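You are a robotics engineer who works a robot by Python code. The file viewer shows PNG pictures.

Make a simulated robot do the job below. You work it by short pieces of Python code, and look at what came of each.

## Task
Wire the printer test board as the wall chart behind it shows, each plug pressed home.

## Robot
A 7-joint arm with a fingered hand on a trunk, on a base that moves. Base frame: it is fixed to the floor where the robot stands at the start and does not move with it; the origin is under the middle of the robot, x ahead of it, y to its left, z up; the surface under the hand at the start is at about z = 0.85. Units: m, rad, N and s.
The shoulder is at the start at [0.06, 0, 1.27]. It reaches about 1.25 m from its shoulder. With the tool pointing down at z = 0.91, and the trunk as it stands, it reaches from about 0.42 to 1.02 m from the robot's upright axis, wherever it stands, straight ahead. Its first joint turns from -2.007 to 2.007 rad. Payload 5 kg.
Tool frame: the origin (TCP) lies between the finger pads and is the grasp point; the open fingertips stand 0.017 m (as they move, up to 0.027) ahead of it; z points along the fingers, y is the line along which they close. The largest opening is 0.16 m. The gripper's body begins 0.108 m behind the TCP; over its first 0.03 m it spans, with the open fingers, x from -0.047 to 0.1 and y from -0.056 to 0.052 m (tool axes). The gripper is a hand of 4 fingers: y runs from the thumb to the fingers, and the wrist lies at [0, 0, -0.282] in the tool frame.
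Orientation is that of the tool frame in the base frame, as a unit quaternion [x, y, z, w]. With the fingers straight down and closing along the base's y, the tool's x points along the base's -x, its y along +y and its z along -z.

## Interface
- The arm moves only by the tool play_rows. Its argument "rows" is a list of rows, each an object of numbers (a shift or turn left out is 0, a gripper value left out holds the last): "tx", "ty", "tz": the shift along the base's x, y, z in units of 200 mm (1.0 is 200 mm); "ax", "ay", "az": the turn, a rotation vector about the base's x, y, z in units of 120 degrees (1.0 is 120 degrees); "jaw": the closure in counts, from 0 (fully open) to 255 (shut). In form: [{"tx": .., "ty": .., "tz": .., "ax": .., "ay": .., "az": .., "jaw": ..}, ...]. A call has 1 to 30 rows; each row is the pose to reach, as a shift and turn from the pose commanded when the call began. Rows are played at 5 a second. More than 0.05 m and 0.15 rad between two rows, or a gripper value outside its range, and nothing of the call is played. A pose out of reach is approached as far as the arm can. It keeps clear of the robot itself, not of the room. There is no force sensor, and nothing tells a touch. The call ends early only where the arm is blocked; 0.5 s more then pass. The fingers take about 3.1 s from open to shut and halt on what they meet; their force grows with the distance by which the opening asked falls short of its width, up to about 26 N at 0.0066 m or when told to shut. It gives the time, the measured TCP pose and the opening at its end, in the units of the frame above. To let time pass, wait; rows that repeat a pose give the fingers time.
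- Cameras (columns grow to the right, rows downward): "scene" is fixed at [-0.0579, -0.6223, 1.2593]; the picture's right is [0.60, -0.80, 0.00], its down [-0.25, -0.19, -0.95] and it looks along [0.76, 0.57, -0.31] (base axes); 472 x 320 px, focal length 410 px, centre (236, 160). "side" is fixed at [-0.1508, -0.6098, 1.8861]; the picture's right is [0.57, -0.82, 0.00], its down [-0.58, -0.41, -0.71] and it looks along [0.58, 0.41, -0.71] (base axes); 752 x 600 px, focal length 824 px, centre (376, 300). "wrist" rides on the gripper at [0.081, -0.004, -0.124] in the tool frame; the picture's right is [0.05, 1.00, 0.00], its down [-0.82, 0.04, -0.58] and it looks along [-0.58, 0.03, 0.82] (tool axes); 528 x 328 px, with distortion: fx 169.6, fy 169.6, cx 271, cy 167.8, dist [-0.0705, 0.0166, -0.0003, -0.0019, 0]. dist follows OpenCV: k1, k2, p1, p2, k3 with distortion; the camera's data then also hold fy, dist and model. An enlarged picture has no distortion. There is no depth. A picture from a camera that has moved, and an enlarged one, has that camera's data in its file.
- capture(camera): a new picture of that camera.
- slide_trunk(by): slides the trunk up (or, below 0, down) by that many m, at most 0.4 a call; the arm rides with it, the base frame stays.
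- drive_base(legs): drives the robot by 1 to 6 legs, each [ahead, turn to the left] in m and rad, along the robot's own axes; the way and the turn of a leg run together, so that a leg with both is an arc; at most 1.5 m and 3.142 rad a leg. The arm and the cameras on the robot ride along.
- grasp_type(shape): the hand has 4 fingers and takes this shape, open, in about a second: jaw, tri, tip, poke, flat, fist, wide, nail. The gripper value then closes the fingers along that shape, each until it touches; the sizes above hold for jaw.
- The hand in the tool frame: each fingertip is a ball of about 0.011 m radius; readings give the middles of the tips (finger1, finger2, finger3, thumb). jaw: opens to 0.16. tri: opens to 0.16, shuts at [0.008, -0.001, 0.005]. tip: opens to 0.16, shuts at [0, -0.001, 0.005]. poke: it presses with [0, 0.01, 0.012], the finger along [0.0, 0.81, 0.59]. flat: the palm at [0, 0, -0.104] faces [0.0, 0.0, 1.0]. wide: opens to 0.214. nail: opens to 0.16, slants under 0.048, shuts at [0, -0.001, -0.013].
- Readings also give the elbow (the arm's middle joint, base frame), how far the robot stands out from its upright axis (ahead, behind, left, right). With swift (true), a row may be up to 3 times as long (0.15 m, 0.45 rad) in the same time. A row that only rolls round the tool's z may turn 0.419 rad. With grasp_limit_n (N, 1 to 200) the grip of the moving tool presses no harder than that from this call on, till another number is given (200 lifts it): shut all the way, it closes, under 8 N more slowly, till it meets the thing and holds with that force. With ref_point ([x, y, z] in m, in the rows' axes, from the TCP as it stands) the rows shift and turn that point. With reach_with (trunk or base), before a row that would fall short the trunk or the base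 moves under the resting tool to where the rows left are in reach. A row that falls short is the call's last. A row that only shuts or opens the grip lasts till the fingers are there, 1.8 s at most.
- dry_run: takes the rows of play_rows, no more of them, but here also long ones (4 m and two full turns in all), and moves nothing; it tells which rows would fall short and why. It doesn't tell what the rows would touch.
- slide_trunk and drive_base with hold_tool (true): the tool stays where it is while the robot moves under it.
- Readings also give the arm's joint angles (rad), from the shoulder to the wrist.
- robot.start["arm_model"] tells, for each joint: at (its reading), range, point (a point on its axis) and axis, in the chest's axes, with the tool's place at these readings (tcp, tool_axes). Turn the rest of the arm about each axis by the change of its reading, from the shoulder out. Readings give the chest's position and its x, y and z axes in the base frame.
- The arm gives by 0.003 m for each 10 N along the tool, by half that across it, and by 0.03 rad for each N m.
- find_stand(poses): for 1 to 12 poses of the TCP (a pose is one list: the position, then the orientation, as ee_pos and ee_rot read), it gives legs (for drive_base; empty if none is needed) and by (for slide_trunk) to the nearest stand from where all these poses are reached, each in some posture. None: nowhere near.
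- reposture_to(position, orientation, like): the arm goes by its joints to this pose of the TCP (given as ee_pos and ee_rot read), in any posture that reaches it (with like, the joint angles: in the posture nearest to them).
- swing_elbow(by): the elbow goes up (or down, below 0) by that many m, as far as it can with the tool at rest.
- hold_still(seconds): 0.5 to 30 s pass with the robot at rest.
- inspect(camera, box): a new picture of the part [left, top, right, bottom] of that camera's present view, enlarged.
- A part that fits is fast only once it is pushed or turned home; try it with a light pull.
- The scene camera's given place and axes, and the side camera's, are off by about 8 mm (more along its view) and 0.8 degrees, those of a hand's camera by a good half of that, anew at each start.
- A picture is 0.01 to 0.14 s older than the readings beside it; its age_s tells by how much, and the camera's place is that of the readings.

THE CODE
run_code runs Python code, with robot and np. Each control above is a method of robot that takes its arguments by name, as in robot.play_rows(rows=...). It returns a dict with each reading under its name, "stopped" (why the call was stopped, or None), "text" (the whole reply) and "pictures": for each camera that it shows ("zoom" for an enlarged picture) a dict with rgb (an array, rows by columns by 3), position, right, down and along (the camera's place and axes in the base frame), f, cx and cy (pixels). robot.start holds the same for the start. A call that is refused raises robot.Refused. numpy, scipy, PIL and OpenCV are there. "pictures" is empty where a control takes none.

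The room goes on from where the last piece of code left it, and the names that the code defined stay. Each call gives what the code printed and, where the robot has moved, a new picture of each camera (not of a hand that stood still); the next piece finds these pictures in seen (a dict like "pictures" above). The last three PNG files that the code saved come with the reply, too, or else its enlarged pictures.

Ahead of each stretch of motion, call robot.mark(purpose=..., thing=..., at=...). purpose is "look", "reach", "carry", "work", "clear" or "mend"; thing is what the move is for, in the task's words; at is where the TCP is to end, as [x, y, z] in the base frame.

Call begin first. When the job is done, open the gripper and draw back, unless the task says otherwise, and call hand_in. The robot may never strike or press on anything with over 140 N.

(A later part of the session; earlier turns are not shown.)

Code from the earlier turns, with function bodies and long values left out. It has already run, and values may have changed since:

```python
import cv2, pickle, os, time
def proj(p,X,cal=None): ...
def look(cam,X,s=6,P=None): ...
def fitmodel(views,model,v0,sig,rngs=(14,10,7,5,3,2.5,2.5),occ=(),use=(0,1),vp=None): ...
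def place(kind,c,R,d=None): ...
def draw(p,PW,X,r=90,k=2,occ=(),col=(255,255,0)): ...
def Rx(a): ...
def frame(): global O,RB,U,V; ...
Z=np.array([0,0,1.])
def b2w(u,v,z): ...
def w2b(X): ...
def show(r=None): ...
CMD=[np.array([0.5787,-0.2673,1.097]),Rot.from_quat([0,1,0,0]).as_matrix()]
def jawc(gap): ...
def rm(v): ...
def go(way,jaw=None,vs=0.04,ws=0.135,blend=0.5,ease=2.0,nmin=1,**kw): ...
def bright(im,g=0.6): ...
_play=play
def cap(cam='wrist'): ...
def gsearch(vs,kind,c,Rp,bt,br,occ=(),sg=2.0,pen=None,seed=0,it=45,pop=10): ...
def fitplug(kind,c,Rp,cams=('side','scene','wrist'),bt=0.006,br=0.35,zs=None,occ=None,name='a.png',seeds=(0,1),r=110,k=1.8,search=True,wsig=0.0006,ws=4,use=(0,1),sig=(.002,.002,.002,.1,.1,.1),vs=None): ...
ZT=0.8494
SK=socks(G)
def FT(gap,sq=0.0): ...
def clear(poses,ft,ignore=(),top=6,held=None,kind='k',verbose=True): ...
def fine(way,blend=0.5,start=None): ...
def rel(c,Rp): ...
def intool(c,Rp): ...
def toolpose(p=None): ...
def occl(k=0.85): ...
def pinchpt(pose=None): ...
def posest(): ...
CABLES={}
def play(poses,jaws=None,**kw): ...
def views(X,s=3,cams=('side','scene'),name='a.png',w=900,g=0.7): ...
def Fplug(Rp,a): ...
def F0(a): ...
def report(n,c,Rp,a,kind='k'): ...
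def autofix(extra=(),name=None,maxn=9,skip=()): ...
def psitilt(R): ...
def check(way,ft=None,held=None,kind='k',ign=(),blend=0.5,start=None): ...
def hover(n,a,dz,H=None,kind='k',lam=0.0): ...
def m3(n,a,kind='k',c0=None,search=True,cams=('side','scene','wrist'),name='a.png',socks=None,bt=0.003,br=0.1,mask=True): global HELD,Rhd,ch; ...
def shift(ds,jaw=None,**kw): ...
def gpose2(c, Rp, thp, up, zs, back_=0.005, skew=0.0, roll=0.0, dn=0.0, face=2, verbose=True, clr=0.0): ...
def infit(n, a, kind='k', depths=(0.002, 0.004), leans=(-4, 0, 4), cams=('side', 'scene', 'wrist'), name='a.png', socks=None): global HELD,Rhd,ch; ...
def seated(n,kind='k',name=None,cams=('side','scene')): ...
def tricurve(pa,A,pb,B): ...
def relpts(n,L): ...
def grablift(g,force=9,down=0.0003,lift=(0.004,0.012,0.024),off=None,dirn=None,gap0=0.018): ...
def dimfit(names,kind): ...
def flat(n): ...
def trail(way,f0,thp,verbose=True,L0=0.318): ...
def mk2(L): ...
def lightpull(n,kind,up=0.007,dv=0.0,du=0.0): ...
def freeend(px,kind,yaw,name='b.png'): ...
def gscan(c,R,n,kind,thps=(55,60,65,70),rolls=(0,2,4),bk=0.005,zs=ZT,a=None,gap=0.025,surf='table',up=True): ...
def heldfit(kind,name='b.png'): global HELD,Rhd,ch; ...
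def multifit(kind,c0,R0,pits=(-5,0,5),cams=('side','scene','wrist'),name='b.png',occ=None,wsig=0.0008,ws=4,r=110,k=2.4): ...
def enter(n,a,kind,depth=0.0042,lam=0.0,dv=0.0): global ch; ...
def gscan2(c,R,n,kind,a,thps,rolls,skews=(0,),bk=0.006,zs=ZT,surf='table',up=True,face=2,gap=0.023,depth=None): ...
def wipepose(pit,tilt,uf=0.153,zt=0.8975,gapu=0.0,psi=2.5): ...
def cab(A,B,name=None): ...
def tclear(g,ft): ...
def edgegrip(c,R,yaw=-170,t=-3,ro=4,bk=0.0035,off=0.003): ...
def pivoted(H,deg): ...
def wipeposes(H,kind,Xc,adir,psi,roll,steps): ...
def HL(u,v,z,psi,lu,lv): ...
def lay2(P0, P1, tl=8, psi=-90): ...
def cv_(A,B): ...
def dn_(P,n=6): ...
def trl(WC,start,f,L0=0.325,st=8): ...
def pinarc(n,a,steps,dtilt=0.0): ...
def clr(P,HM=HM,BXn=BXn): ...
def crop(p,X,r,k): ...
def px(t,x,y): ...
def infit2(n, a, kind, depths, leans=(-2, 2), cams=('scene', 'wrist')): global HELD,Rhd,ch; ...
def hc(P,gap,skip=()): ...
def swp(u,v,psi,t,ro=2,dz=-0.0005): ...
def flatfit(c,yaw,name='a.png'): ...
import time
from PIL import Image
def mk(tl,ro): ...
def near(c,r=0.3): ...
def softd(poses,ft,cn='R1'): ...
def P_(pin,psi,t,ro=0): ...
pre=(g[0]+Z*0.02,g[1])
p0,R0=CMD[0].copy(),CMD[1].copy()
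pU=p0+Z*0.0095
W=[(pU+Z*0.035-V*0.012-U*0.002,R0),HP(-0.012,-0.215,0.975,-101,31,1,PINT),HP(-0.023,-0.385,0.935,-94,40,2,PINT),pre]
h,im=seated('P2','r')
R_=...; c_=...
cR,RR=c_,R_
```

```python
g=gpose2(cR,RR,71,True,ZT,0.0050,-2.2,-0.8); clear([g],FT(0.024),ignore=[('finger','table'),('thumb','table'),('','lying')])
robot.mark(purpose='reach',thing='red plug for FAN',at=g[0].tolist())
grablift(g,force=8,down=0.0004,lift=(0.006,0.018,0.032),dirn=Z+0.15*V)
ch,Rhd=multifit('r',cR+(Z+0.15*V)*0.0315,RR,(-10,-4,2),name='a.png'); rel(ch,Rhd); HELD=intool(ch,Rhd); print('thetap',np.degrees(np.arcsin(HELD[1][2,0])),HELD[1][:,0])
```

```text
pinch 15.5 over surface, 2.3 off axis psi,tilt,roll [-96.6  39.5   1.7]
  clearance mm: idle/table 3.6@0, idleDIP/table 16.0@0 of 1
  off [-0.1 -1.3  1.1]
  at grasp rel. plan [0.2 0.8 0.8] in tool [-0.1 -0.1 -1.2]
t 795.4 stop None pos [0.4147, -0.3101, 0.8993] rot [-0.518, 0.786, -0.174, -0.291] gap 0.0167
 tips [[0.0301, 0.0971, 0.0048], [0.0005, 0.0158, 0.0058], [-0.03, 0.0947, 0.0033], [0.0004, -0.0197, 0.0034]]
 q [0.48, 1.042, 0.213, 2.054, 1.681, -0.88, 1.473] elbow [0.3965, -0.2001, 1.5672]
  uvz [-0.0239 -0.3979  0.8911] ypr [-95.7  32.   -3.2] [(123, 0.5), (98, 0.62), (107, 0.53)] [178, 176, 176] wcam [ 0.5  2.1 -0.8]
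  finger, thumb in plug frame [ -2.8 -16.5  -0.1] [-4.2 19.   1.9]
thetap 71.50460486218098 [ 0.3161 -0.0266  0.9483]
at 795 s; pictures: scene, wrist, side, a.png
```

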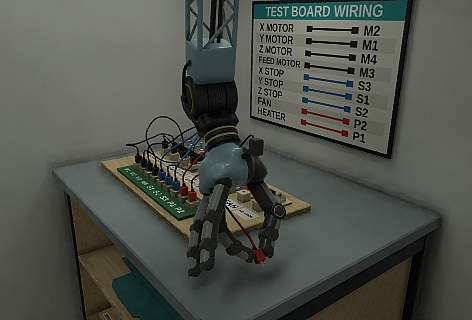

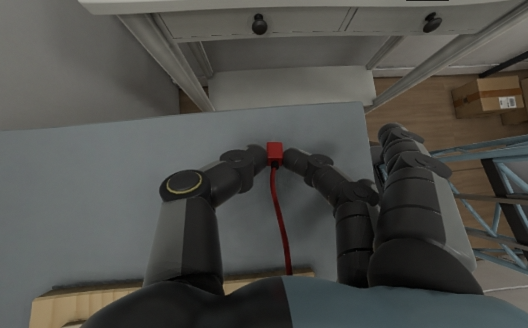

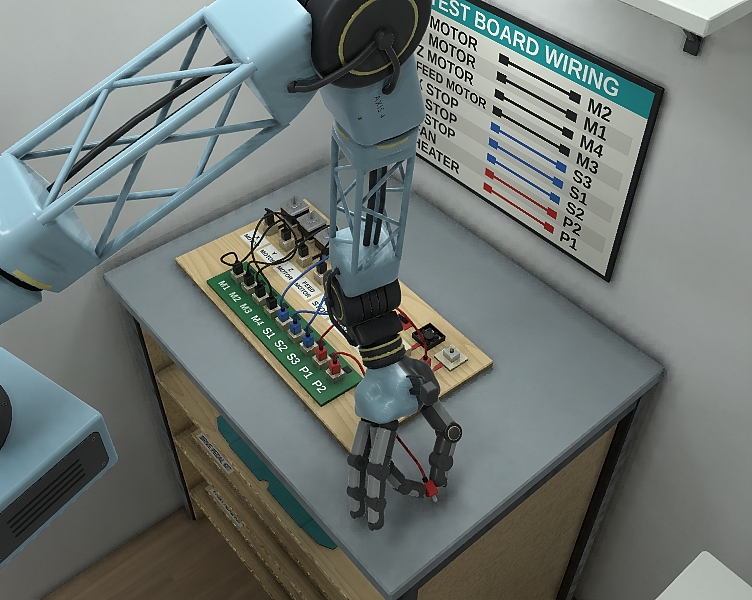

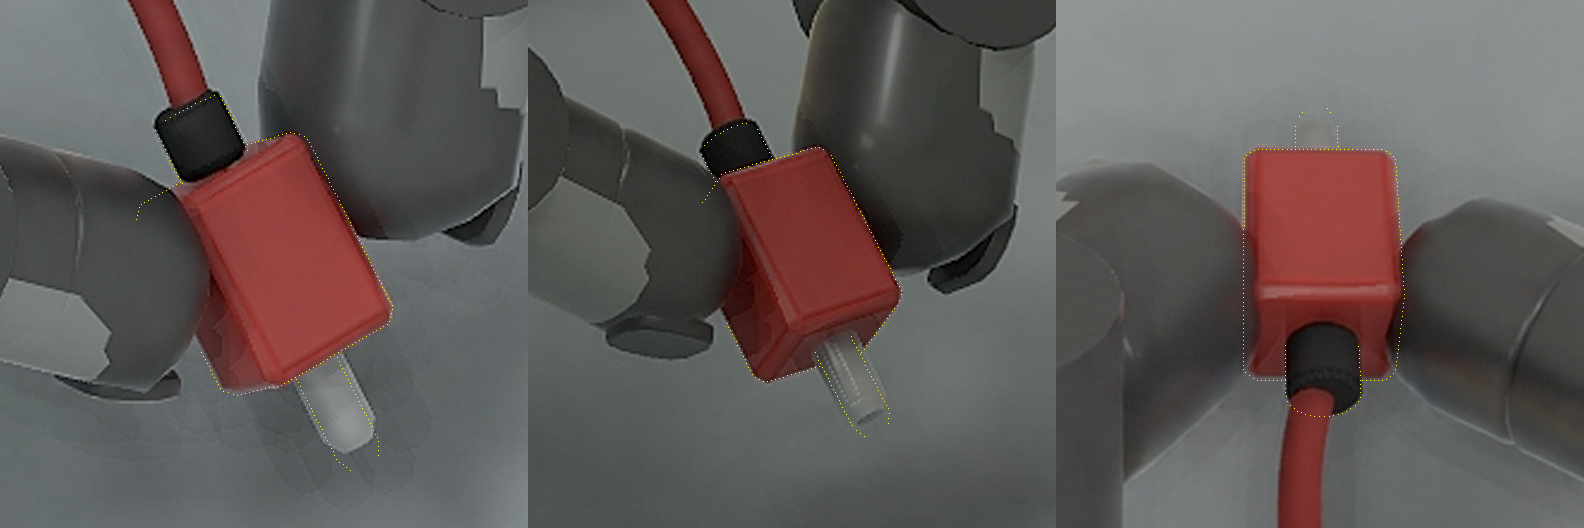

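```python
aF=rm(Z*np.radians(62-90))@V; Ph=hover('FAN',aF,0.007,HELD,'r',lam=1.5); off=posest(); Ph=(Ph[0]-off*[0.5,0.5,1],Ph[1]); print(np.round(psitilt(Ph[1]),1),w2b(pinchpt(Ph)).round(4),(off@RB*1e3).round(1))
WC=[HL(0.0,-0.36,0.97,-72,3,35),HL(0.05,-0.285,1.05,-15,5,24),HL(0.103,-0.205,1.055,40,7,15),HL(0.119,-0.172,1.02,60,8,13),Ph]
r=check(WC,FT(0.012,0.9),held=HELD,kind='r',ign=[('','lying')]); print(r)
F=fine(WC,0.5); B=np.array([p+R@(HELD[0]-HELD[1][:,0]*0.016) for p,R in F]); print('max span',np.linalg.norm(B-(SK['P2']+Z*0.026),axis=1).max().round(3))
Tp=np.array([p+R@(HELD[0]+HELD[1][:,0]*0.02) for p,R in F]); print('tip to R1',np.linalg.norm(Tp[:,None]-CABLES['R1'][None],axis=-1).min().round(3))
clear([hover('FAN',aF,-0.0113,HELD,'r')],FT(0.0105,1),top=5,ignore=[('','lying')])
```

```text
[ 59.8 -16.9   1.5] [ 0.1175 -0.1671  0.918 ] [-0.8 -1.2 -0.9]
  clearance mm: HELD/sockFAN 7.9@108, fingernail/sockFAN 17.6@108, thumbnail/sockFAN 18.4@108, thumb/sockFAN 20.8@108, finger/sockFAN 21.7@108, thumbmid/stubZS 26.9@108 of 109
  cables: ['B2 thumbprox -11@108']
  sim end [ 0.66  1.21  0.79  1.69  1.93 -1.1  -1.58] err 0.0000 margin j4 0.47 maxstep 0.09 elbow Vt -0.19..-0.09
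  arm clearance mm: fore/shelf 77@35, wristj/sockP2 191@0, wristj/stubZS 192@0 of 44
  dry 23 rows: every row is in reach
(0.0079, 0.0774, True)
max span 0.238
tip to R1 0.031
  clearance mm: thumb/sockFAN 1.7@0, fingernail/sockFAN 2.5@0, finger/sockFAN 2.5@0, thumbnail/sockFAN 5.6@0, idle/heater 12.3@0 of 1
at 795 s; pictures: scene, wrist, side
```

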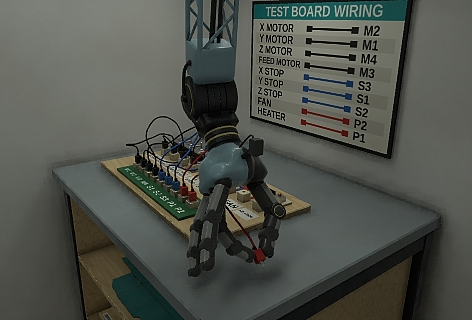

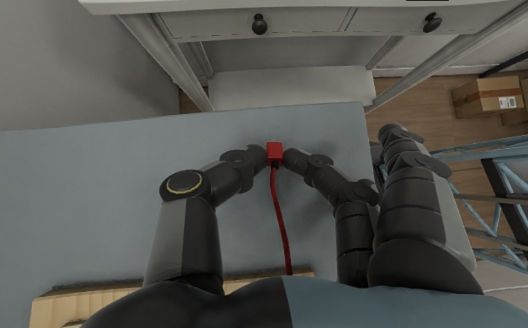

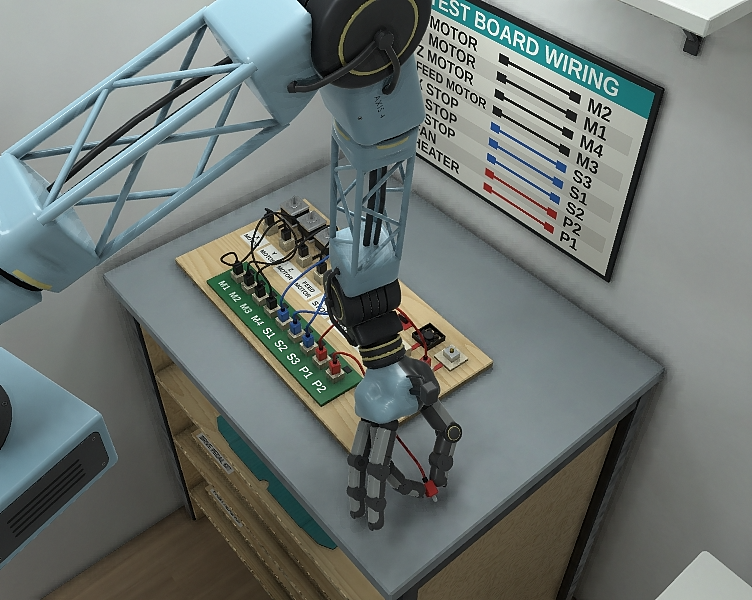

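```python
robot.mark(purpose='carry',thing='red plug to FAN',at=Ph[0].tolist())
Pm=(Ph[0]+Z*0.06,Ph[1])
go(WC[:-1]+[Pm],None,vs=0.032,ws=0.125,ease=2.0); show(); views(b2w(0.07,-0.17,0.97),3)
```

```text
t 801.0 stop None pos [0.6175, -0.1395, 0.9832] rot [0.923, 0.355, -0.131, 0.061] gap 0.0167
 tips [[0.0301, 0.0971, 0.0048], [0.0005, 0.0158, 0.0058], [-0.0295, 0.0953, 0.0051], [0.0004, -0.0197, 0.0034]]
 q [0.7, 1.121, 0.841, 1.721, 1.997, -1.141, -1.614] elbow [0.3658, -0.2722, 1.5433]
at 801 s; pictures: scene, wrist, side, a.png
```

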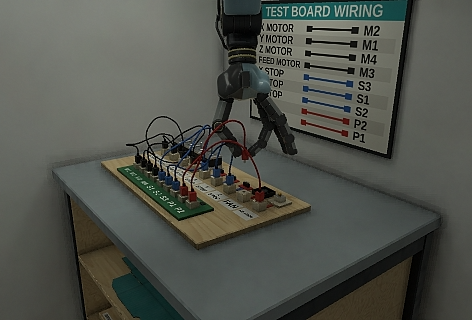

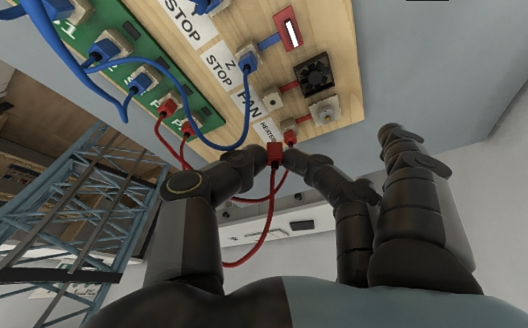

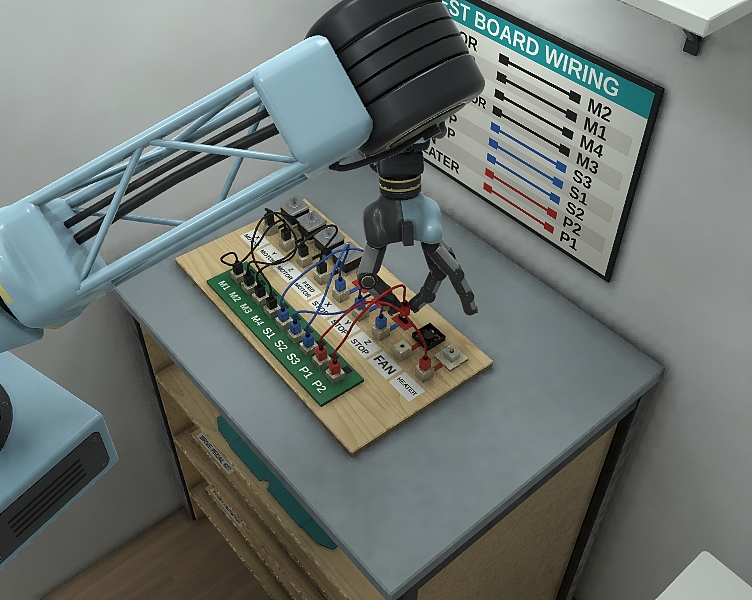

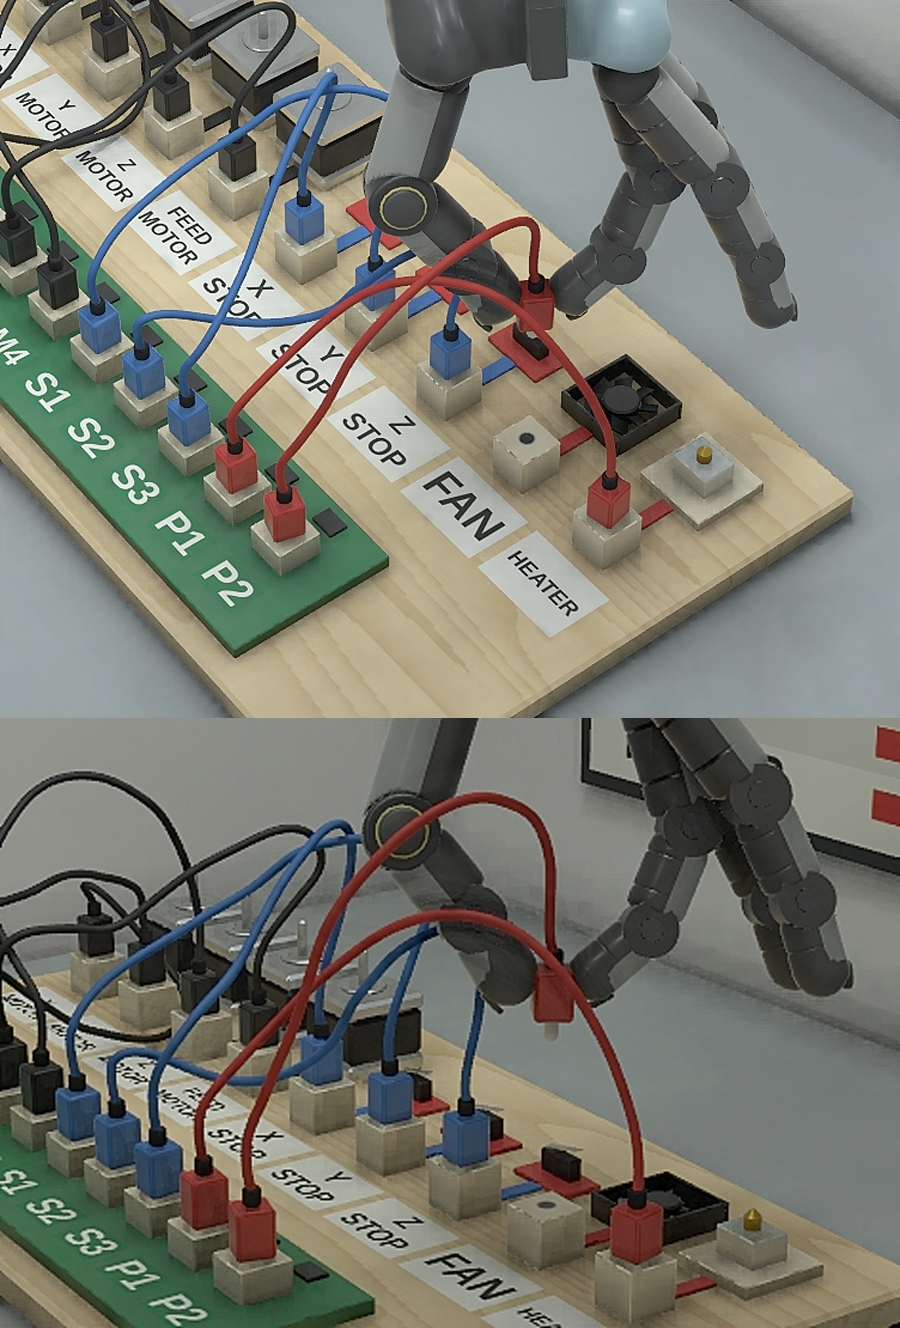

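```python
Xc=b2w(0.075,-0.11,0.96); T=[]
for cm,s in (('side',5),('scene',5),('wrist',2)):
    v=look(cm,Xc,s); im=bright(v['rgb'],0.75).copy()
    for cn,col in (('B2',(0,255,0)),('R1',(255,255,0))):
        for x in proj(v,CABLES[cn][::2]): cv2.circle(im,(int(x[0]),int(x[1])),2,col,-1)
    T.append(cv2.resize(im,(800,int(800*im.shape[0]/im.shape[1])),interpolation=cv2.INTER_CUBIC))
Image.fromarray(np.vstack(T)).save('a.png'); print(np.array([w2b(x) for x in CABLES['B2'][::4]]).round(3))
```

```text
[[ 0.    -0.036  0.912]
 [ 0.001 -0.037  0.924]
 [ 0.008 -0.039  0.929]
 [ 0.02  -0.042  0.926]
 [ 0.032 -0.053  0.923]
 [ 0.043 -0.066  0.925]
 [ 0.053 -0.081  0.932]
 [ 0.061 -0.093  0.949]
 [ 0.07  -0.104  0.965]
 [ 0.08  -0.114  0.982]
 [ 0.09  -0.123  0.988]
 [ 0.101 -0.126  0.986]
 [ 0.112 -0.125  0.975]
 [ 0.114 -0.12   0.955]
 [ 0.116 -0.116  0.934]]
at 801 s; pictures: a.png
```

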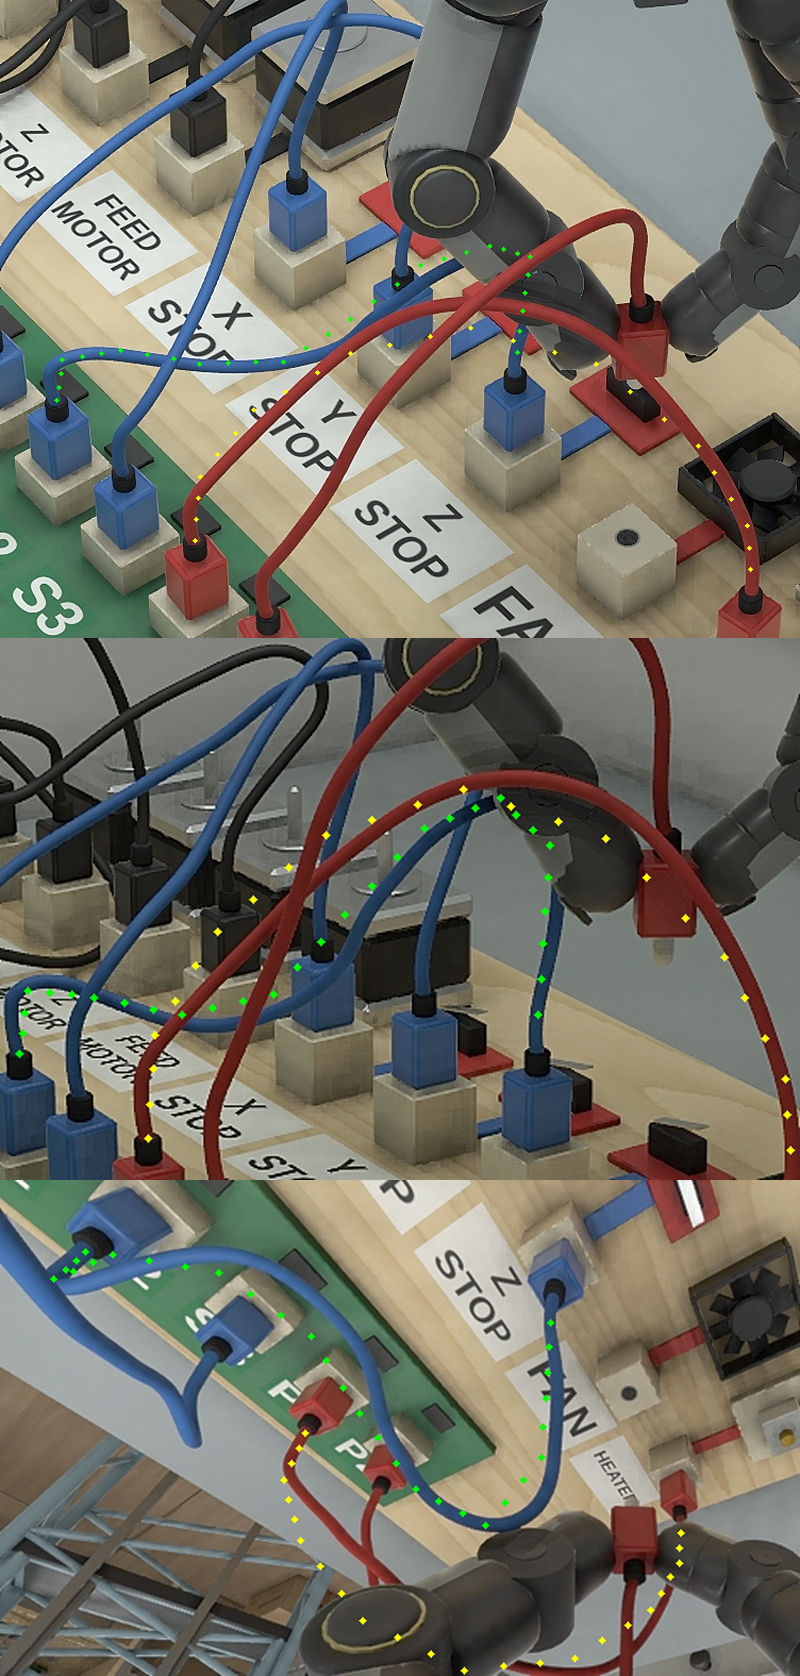

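```python
off=posest(); Ph=hover('FAN',aF,0.006,HELD,'r',lam=1.0); Ph=(Ph[0]-off*0.6,Ph[1])
go([Ph],None,vs=0.016,ws=0.05,ease=2.0); show(); m3('FAN',aF,'r',br=0.15,socks=['FAN'])
```

```text
t 802.7 stop None pos [0.6162, -0.1372, 0.9206] rot [0.923, 0.355, -0.135, 0.064] gap 0.0167
 tips [[0.0301, 0.0971, 0.0048], [0.0005, 0.0158, 0.0058], [-0.0295, 0.0953, 0.0051], [0.0004, -0.0197, 0.0034]]
 q [0.663, 1.208, 0.785, 1.686, 1.937, -1.096, -1.581] elbow [0.3867, -0.2694, 1.4993]
  wrist fix [-0.57  0.95  0.18] [-0.08 -0.05 -0.01] {'FAN': 0.01}
scores [np.float64(0.419)]
uvz [ 0.1155 -0.1679  0.9097] yaw(board),pitch,roll [131.1  88.8  70.3] low 0.8887 wcam [-0. -0. -0.] sd [0.09 0.07 0.09] [0.6 0.6 0.2] [(75, 0.61), (68, 0.68), (183, 0.48)] 13s
  tip - slot (u,v,z) mm [-1.66  0.13  3.16] side tilt 1.1 twist 1.1 lean 0.4 hand tilt -17.4
  finger, thumb in plug frame [ -5.  -17.1  -0.9] [-5.9 18.5  0.5]
at 803 s; pictures: scene, wrist, side, a.png
```

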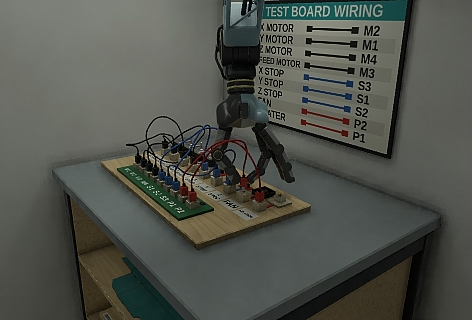

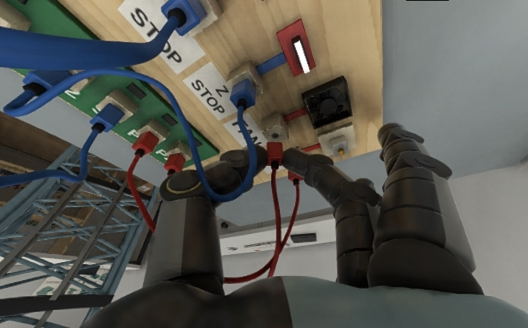

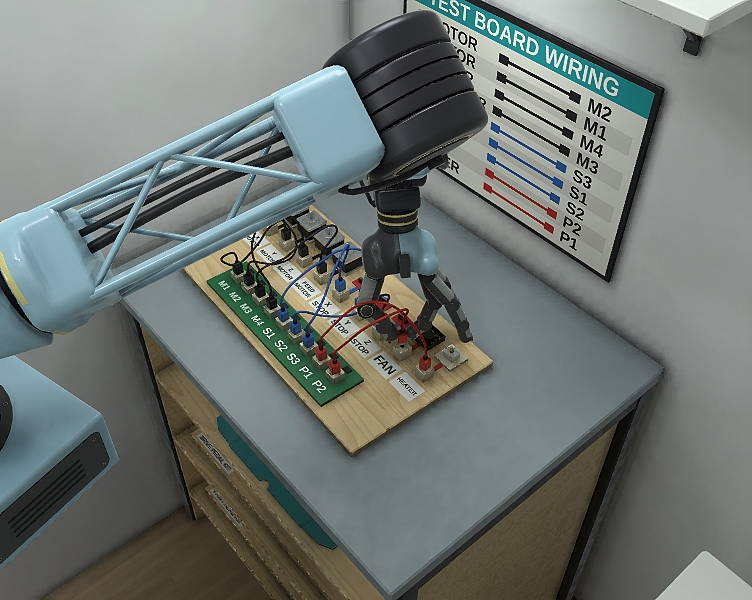

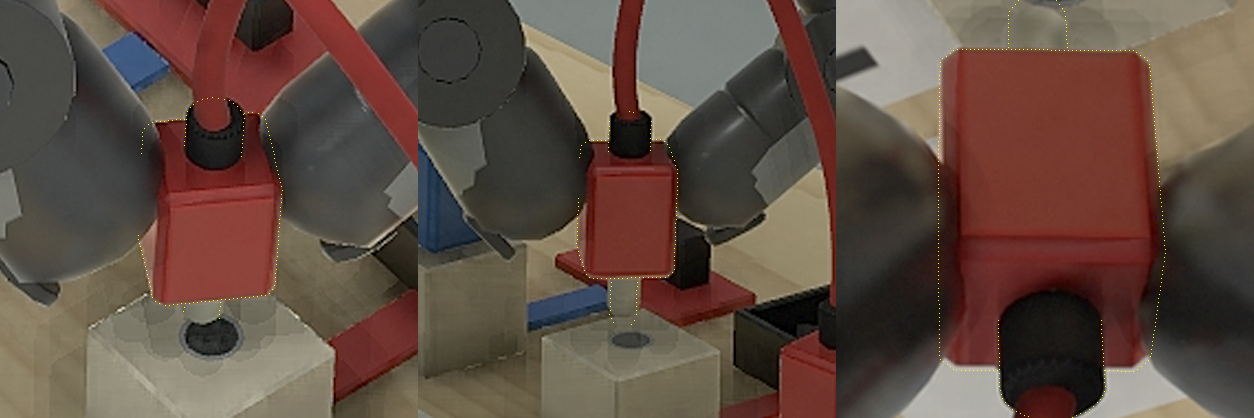

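```python
robot.mark(purpose='carry',thing='red plug into FAN',at=(CMD[0]-Z*0.008).tolist())
shift([(0.8,-0.05,-0.3),(1.55,-0.1,-1.2),(1.7,-0.13,-2.8),(1.7,-0.13,-5.0),(1.7,-0.13,-7.0),(1.7,-0.13,-8.2)]); show()
infit('FAN',aF,'r',depths=(0.003,0.005),leans=(-2,2),socks=['FAN'])
```

```text
t 804.3 stop None pos [0.6178, -0.136, 0.9123] rot [0.923, 0.356, -0.135, 0.061] gap 0.0144
 tips [[0.0304, 0.0943, 0.0044], [0.0003, 0.0134, 0.0043], [-0.0295, 0.0953, 0.0051], [-0.0003, -0.017, 0.003]]
 q [0.656, 1.22, 0.78, 1.676, 1.932, -1.093, -1.58] elbow [0.3897, -0.2652, 1.4965]
  no socket for wrist fix
  tip - slot (u,v,z) mm [ 0.24 -0.14 -3.42] side tilt 1.4 twist 1.4 lean 2.7 hand tilt -17.4
   [(55, 0.53), (46, 0.28), (118, 0.29)] [76, 69, 64, 60]
  finger, thumb in plug frame [ -7.8 -15.2   2.2] [-7.8 15.3  2.5]
at 808 s; pictures: scene, wrist, side, a.png
```

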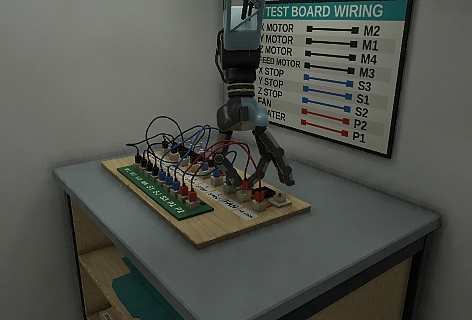

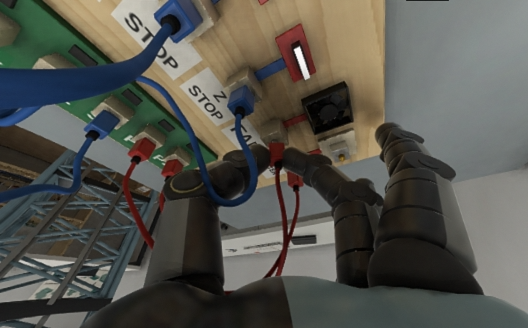

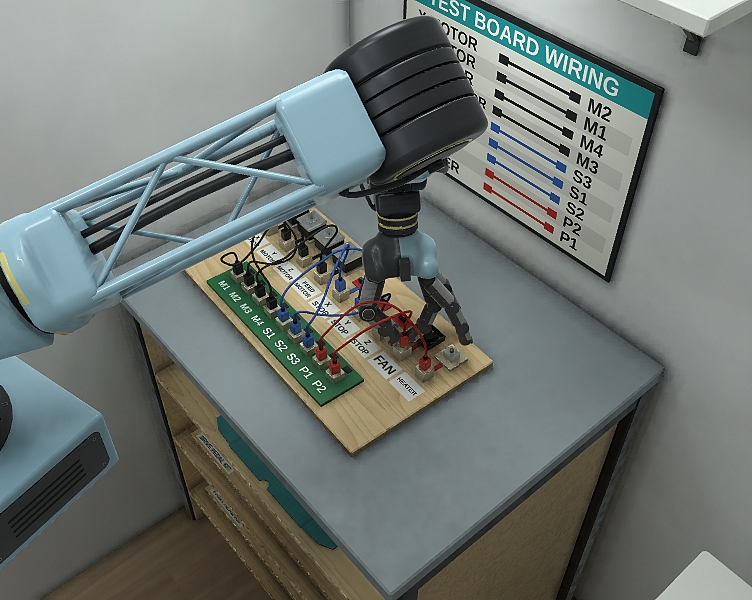

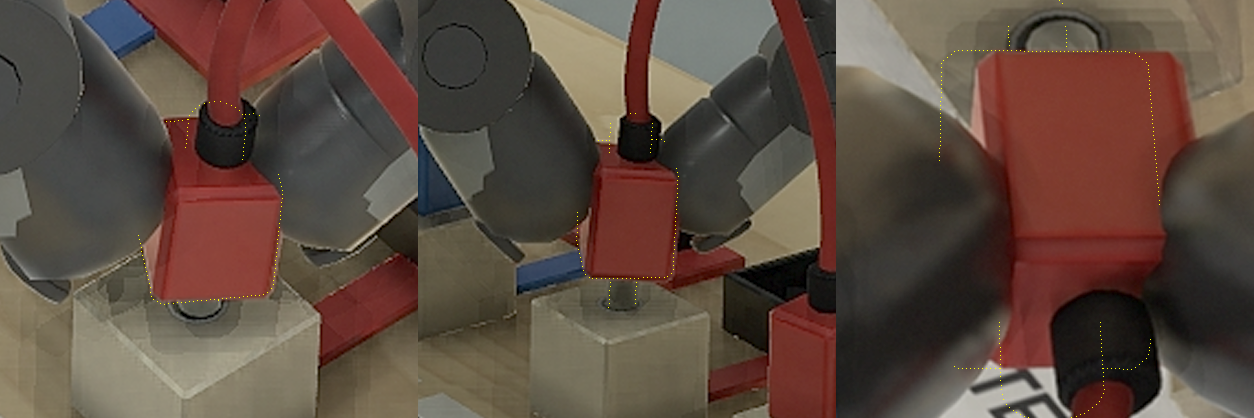

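```python
cap(); show()
occ=occl(); vs=[look(cm,ch,6) for cm in ('side','scene')]
c,R,s=gsearch(vs,'r',ch,Rhd,(0.003,0.003,0.003),(0.2,0.2,0.2),occ,it=35); print(s)
c,R=multifit('r',c,R,(-3,0,3),name='a.png',wsig=0.001,ws=6,r=110,k=2.4); report('FAN',c,R,aF,'r'); rel(c,R); print('top leans',np.degrees(-R[:,0]@RB)[:2].round(1),(posest()@RB*1e3).round(1))
```

```text
t 804.3 stop None pos [0.6178, -0.136, 0.9123] rot [0.923, 0.356, -0.135, 0.061] gap 0.0144
 tips [[0.0304, 0.0943, 0.0044], [0.0003, 0.0134, 0.0043], [-0.0295, 0.0953, 0.0051], [-0.0003, -0.017, 0.003]]
 q [0.656, 1.22, 0.78, 1.676, 1.932, -1.093, -1.58] elbow [0.3897, -0.2652, 1.4965]
0.43138466580335083
  uvz [ 0.1181 -0.1687  0.9027] ypr [123.8  84.5  66.6] [(58, 0.83), (58, 0.64), (128, 0.28)] [106, 111, 121] wcam [0.1 0.6 0.6]
  tip - slot (u,v,z) mm [ 0.11  0.69 -3.82] side tilt 5.1 twist 4.6 lean 2.6 hand tilt -17.4
  finger, thumb in plug frame [ -9.1 -13.8   2.2] [-7.3 16.5  0.7]
top leans [ 3.1 -4.6] [-0.1  0.2  1. ]
at 819 s; pictures: a.png
```

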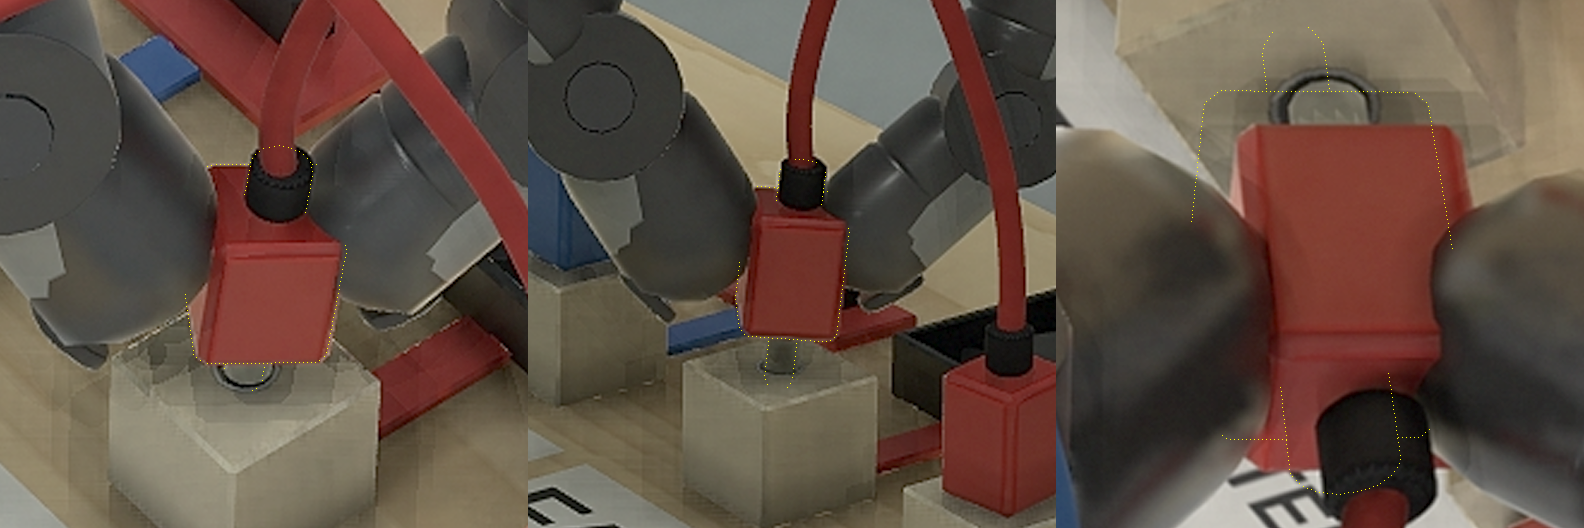

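```python
r=robot.capture(camera='wrist'); print([k for k in r.keys()]); print(r['text'][:400])
a1=look('wrist',c,6)['rgb']; s1=robot.capture(camera='side')['pictures']['side']['rgb']; time.sleep(1.0); a2=look('wrist',c,6)['rgb']; s2=robot.capture(camera='side')['pictures']['side']['rgb']
print(np.abs(a1.astype(int)-a2).mean(),np.abs(s1.astype(int)-s2).mean())
d=np.abs(cv2.GaussianBlur(s1,(3,3),0).astype(int)-cv2.GaussianBlur(s2,(3,3),0)).max(2); print(d.max(),np.unravel_index(d.argmax(),d.shape))
Image.fromarray(np.vstack([np.hstack([bright(a1,0.7),bright(a2,0.7)]),np.pad(np.repeat(np.clip(d*8,0,255).astype(np.uint8)[...,None],3,2),((0,0),(0,2*a1.shape[1]-d.shape[1]),(0,0)))])).save('b.png')
```

```text
['stopped', 'text', 'taken', 'pictures']
taken
3.23039849716679 0.8522665484633569
26 (np.int64(198), np.int64(352))
at 826 s; pictures: b.png
```

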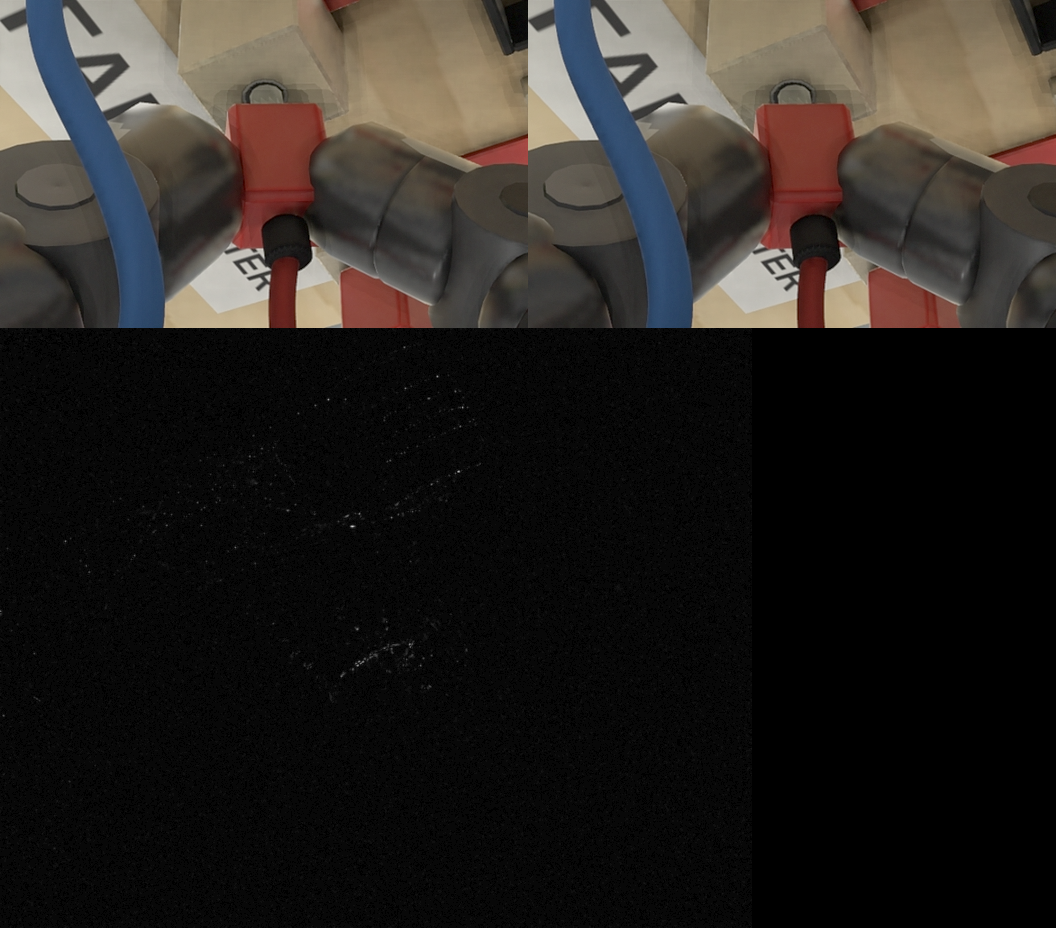

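```python
ch,Rhd=c,R
robot.mark(purpose='work',thing='press red plug into FAN',at=(CMD[0]-Z*0.011).tolist())
shift([(-0.5,0.8,-0.2),(-1.0,1.5,-0.8),(-1.15,1.75,-2.2),(-1.15,1.75,-4.0),(-1.15,1.75,-5.5),(-1.15,1.75,-6.3)],255,grasp_limit_n=17); show(); print((posest()@RB*1e3).round(1))
def two(n,a,depths=(0.006,0.008,0.0105),leans=(-3,0,3)):
    global ch,Rhd,HELD
    occ=occl(); vs=[look(cm,SK[n]+Z*0.012,6) for cm in ('side','scene')]; res=[]; F,k=Fplug(Rhd,a); R0=F0(a)@F.T@Rhd
    for d in depths:
        for tu,tv in ((0,0),(0.06,0),(-0.06,0),(0,0.06),(0,-0.06)):
            def m(w): R=rm(RB@w[3:6])@rm(U*tu+V*tv)@R0; return place('r',SK[n]+Z*(0.011-d)+RB@w[:3]-R[:,0]*0.010,R)
            w,sd,inl=fitmodel(vs,m,np.zeros(6),[.0008,.0008,.002,.06,.06,.1],(4,3,2.5,2.5),occ=occ,use=(0,2)); R=rm(RB@w[3:6])@rm(U*tu+V*tv)@R0
            res.append((sum(x*y for x,y in inl),SK[n]+Z*(0.011-d)+RB@w[:3]-R[:,0]*0.010,R,inl))
    s,ch,Rhd,inl=max(res,key=lambda x:x[0]); report(n,ch,Rhd,a,'r'); print('  top leans',np.degrees(-Rhd[:,0]@RB)[:2].round(1),inl); rel(ch,Rhd); HELD=intool(ch,Rhd)
    Image.fromarray(np.hstack([bright(draw(p,place('r',ch,Rhd),ch,110,2.4,occ),0.7) for p in vs+[look('wrist',ch,6)]])).save('a.png')
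two('FAN',aF)
```

```text
t 827.8 stop None pos [0.6184, -0.1353, 0.9079] rot [0.923, 0.354, -0.135, 0.064] gap 0.0116
 tips [[0.0304, 0.0943, 0.0044], [0.0003, 0.0137, 0.0056], [-0.0301, 0.0954, 0.0043], [0.0002, -0.0149, 0.0014]]
 q [0.651, 1.227, 0.775, 1.672, 1.927, -1.089, -1.573] elbow [0.394, -0.2656, 1.4886]
[ 0.4 -0.1  1.4]
  tip - slot (u,v,z) mm [ 0.1   0.35 -9.19] side tilt 2.1 twist 5.9 lean 1.1 hand tilt -17.4
  top leans [ 1.2 -1.9] [(59, 0.8), (51, 0.82)]
  finger, thumb in plug frame [ -4.1 -12.3   2.5] [-6.5 16.5  1.9]
at 834 s; pictures: scene, wrist, side, a.png
```

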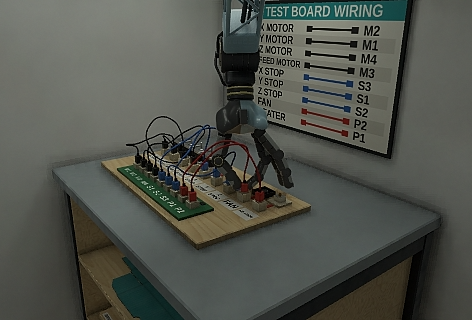

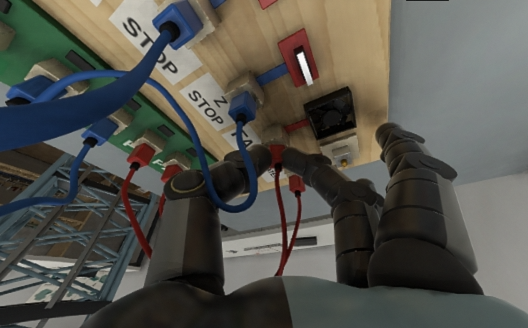

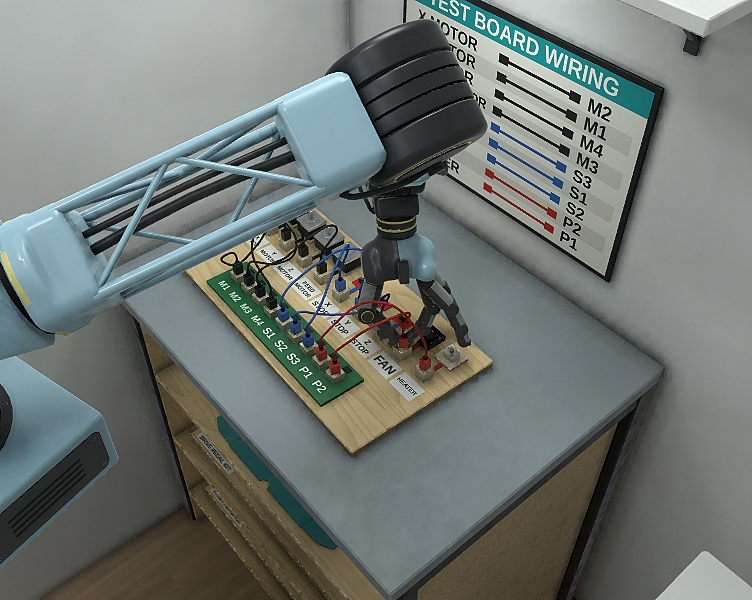

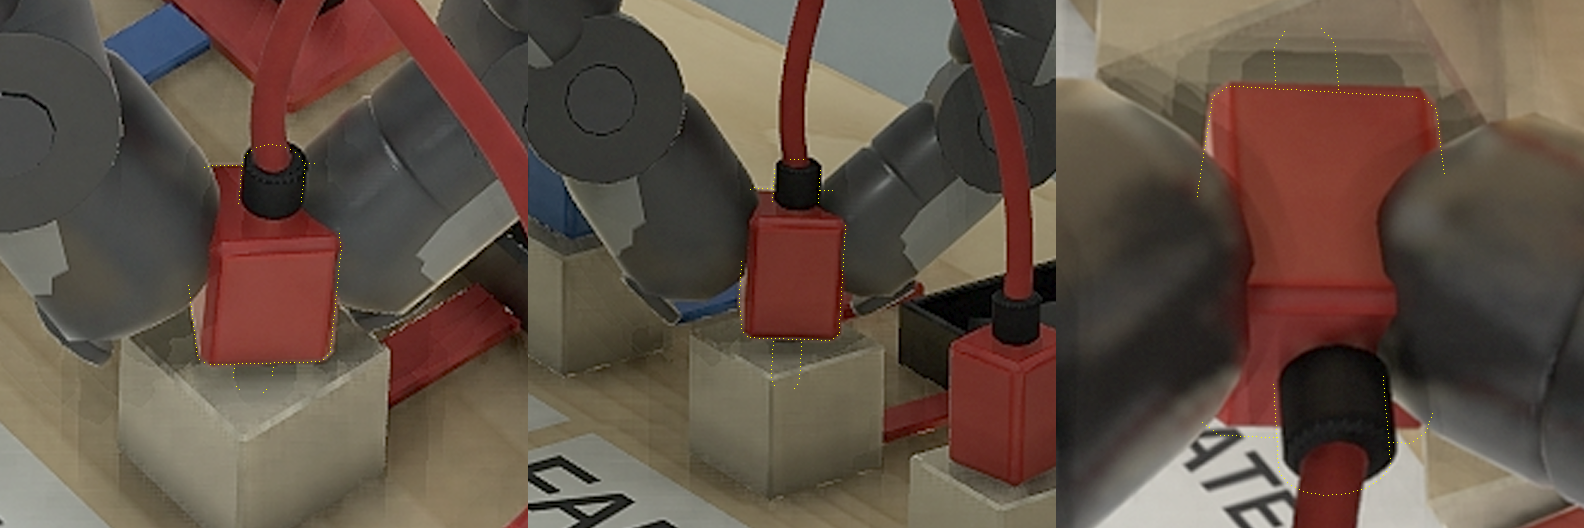

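```python
robot.mark(purpose='work',thing='press red plug home in FAN',at=(CMD[0]-Z*0.007).tolist())
shift([(-0.3,0.4,-0.6),(-0.5,0.7,-2.0),(-0.5,0.8,-3.8),(-0.5,0.8,-5.5),(-0.5,0.8,-6.6)],255,grasp_limit_n=19); show(); print((posest()@RB*1e3).round(1))
two('FAN',aF,depths=(0.0095,0.011))
```

```text
t 835.9 stop None pos [0.6174, -0.1331, 0.9049] rot [0.923, 0.354, -0.135, 0.064] gap 0.0112
 tips [[0.0304, 0.0943, 0.0044], [0.0003, 0.0137, 0.0056], [-0.0301, 0.0954, 0.0043], [0.0002, -0.0147, 0.003]]
 q [0.648, 1.232, 0.771, 1.67, 1.922, -1.086, -1.567] elbow [0.3929, -0.2686, 1.4875]
[0.2 0.1 5.8]
  tip - slot (u,v,z) mm [  0.06   0.05 -11.03] side tilt 0.4 twist 4.8 lean 0.8 hand tilt -17.4
  top leans [-0.1 -0.8] [(58, 0.84), (50, 0.8)]
  finger, thumb in plug frame [ -4.4 -11.2   3.4] [-6.2 17.3  2.9]
at 836 s; pictures: scene, wrist, side, a.png
```

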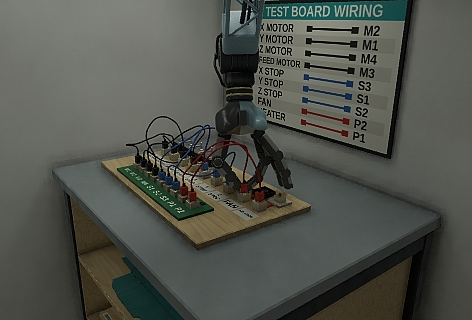

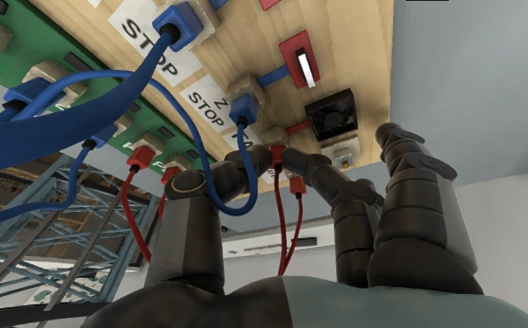

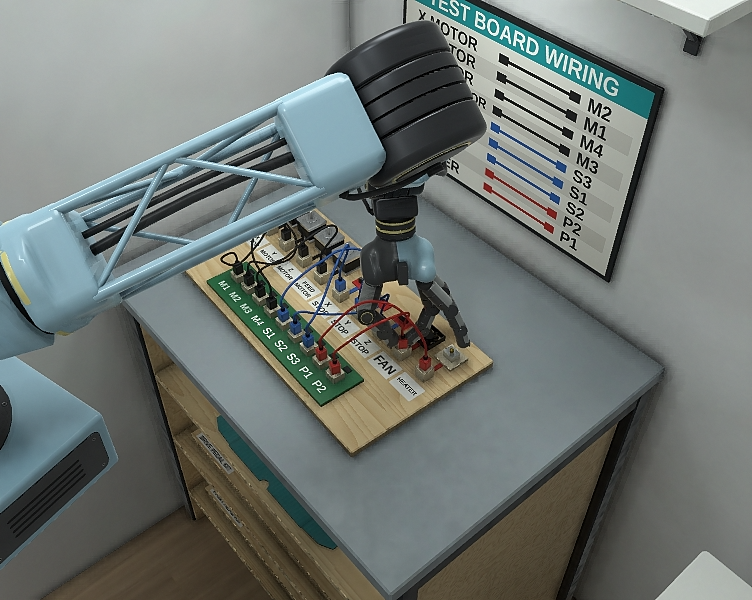

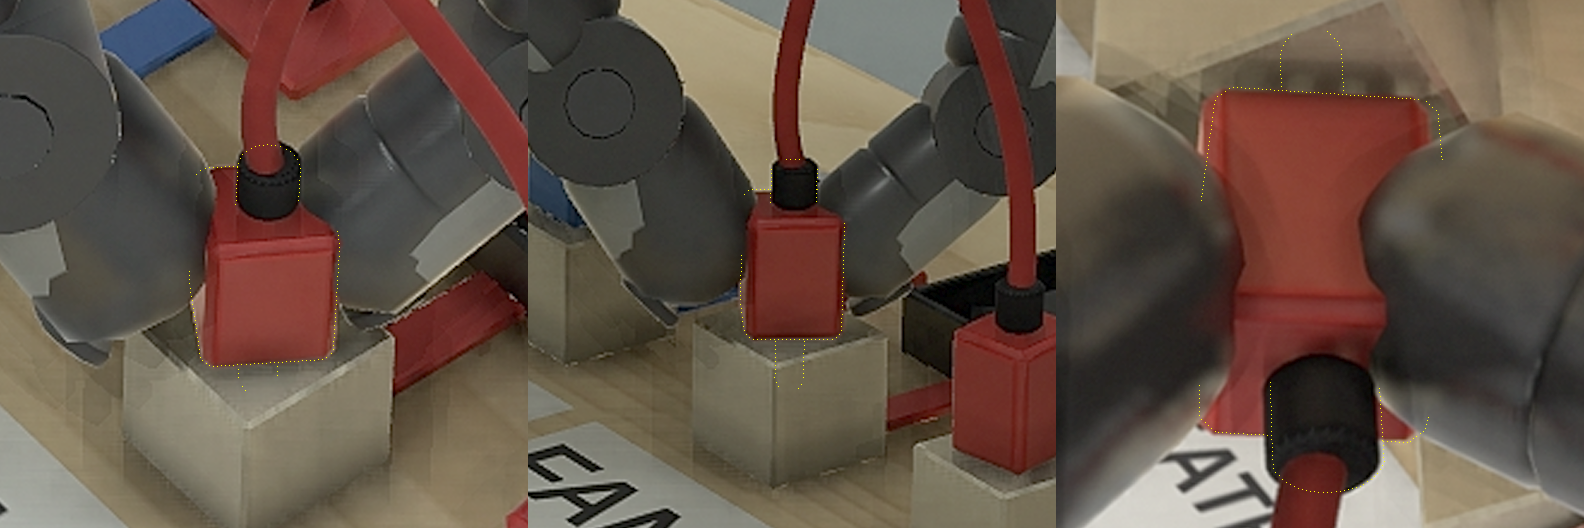

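```python
p0,R0=CMD[0].copy(),CMD[1].copy(); dl=RB@np.array([0.6,-0.6,0])*1e-3
robot.mark(purpose='work',thing='light pull on the FAN plug',at=(p0+Z*0.009).tolist())
_play([(p0+Z*0.0025+dl*0.4,R0),(p0+Z*0.005+dl*0.8,R0)]); play([(p0+Z*h+dl,R0) for h in (0.0062,0.0075,0.0087,0.0092)],255,grasp_limit_n=2); show(); print((posest()@RB*1e3).round(1))
two('FAN',aF,depths=(0.0095,0.011)); h,im=seated('FAN','r')
pc_,Rc_=toolpose(); cam_=pc_+Rc_@np.array([0.081,-0.004,-0.124]); print('camera at',w2b(cam_).round(3))
for cn in ('B1','B3'): K=CABLES[cn]; j=np.linalg.norm(K-cam_,axis=1).argmin(); print(cn,w2b(K[j]).round(3),np.linalg.norm(K[j]-cam_).round(3))
Image.fromarray(np.vstack([cv2.resize(bright(look(cm,cam_,4)['rgb'],0.7),(800,w_),interpolation=cv2.INTER_CUBIC) for cm,w_ in (('side',638),('scene',542))])).save('b.png')
```

```text
t 838.0 stop None pos [0.6195, -0.1349, 0.9079] rot [0.923, 0.355, -0.134, 0.062] gap 0.0096
 tips [[0.0307, 0.1069, -0.0021], [-0.0003, 0.0151, 0.0059], [-0.03, 0.1065, -0.0018], [0.0001, -0.017, 0.0041]]
 q [0.653, 1.225, 0.777, 1.674, 1.927, -1.089, -1.574] elbow [0.3915, -0.2657, 1.4885]
[ 0.8 -0.  -0.4]
  tip - slot (u,v,z) mm [ -0.29  -0.29 -11.08] side tilt 1.1 twist 2.6 lean -0.1 hand tilt -17.4
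  top leans [ 1.  -0.5] [(60, 0.9), (54, 0.87)]
  finger, thumb in plug frame [ -7.5 -14.2   1.7] [-7.9 18.   2.5]
  FAN  proud -0.0 mm, foot off [-0.1 -0.3], top leans u 0.6 v -1.5 deg [(53, 0.92), (45, 0.96)]
camera at [ 0.17  -0.063  1.003]
B1 [ 0.129 -0.056  0.992] 0.044
B3 [ 0.113 -0.022  1.005] 0.071
at 838 s; pictures: scene, wrist, side, a.png, b.png
```

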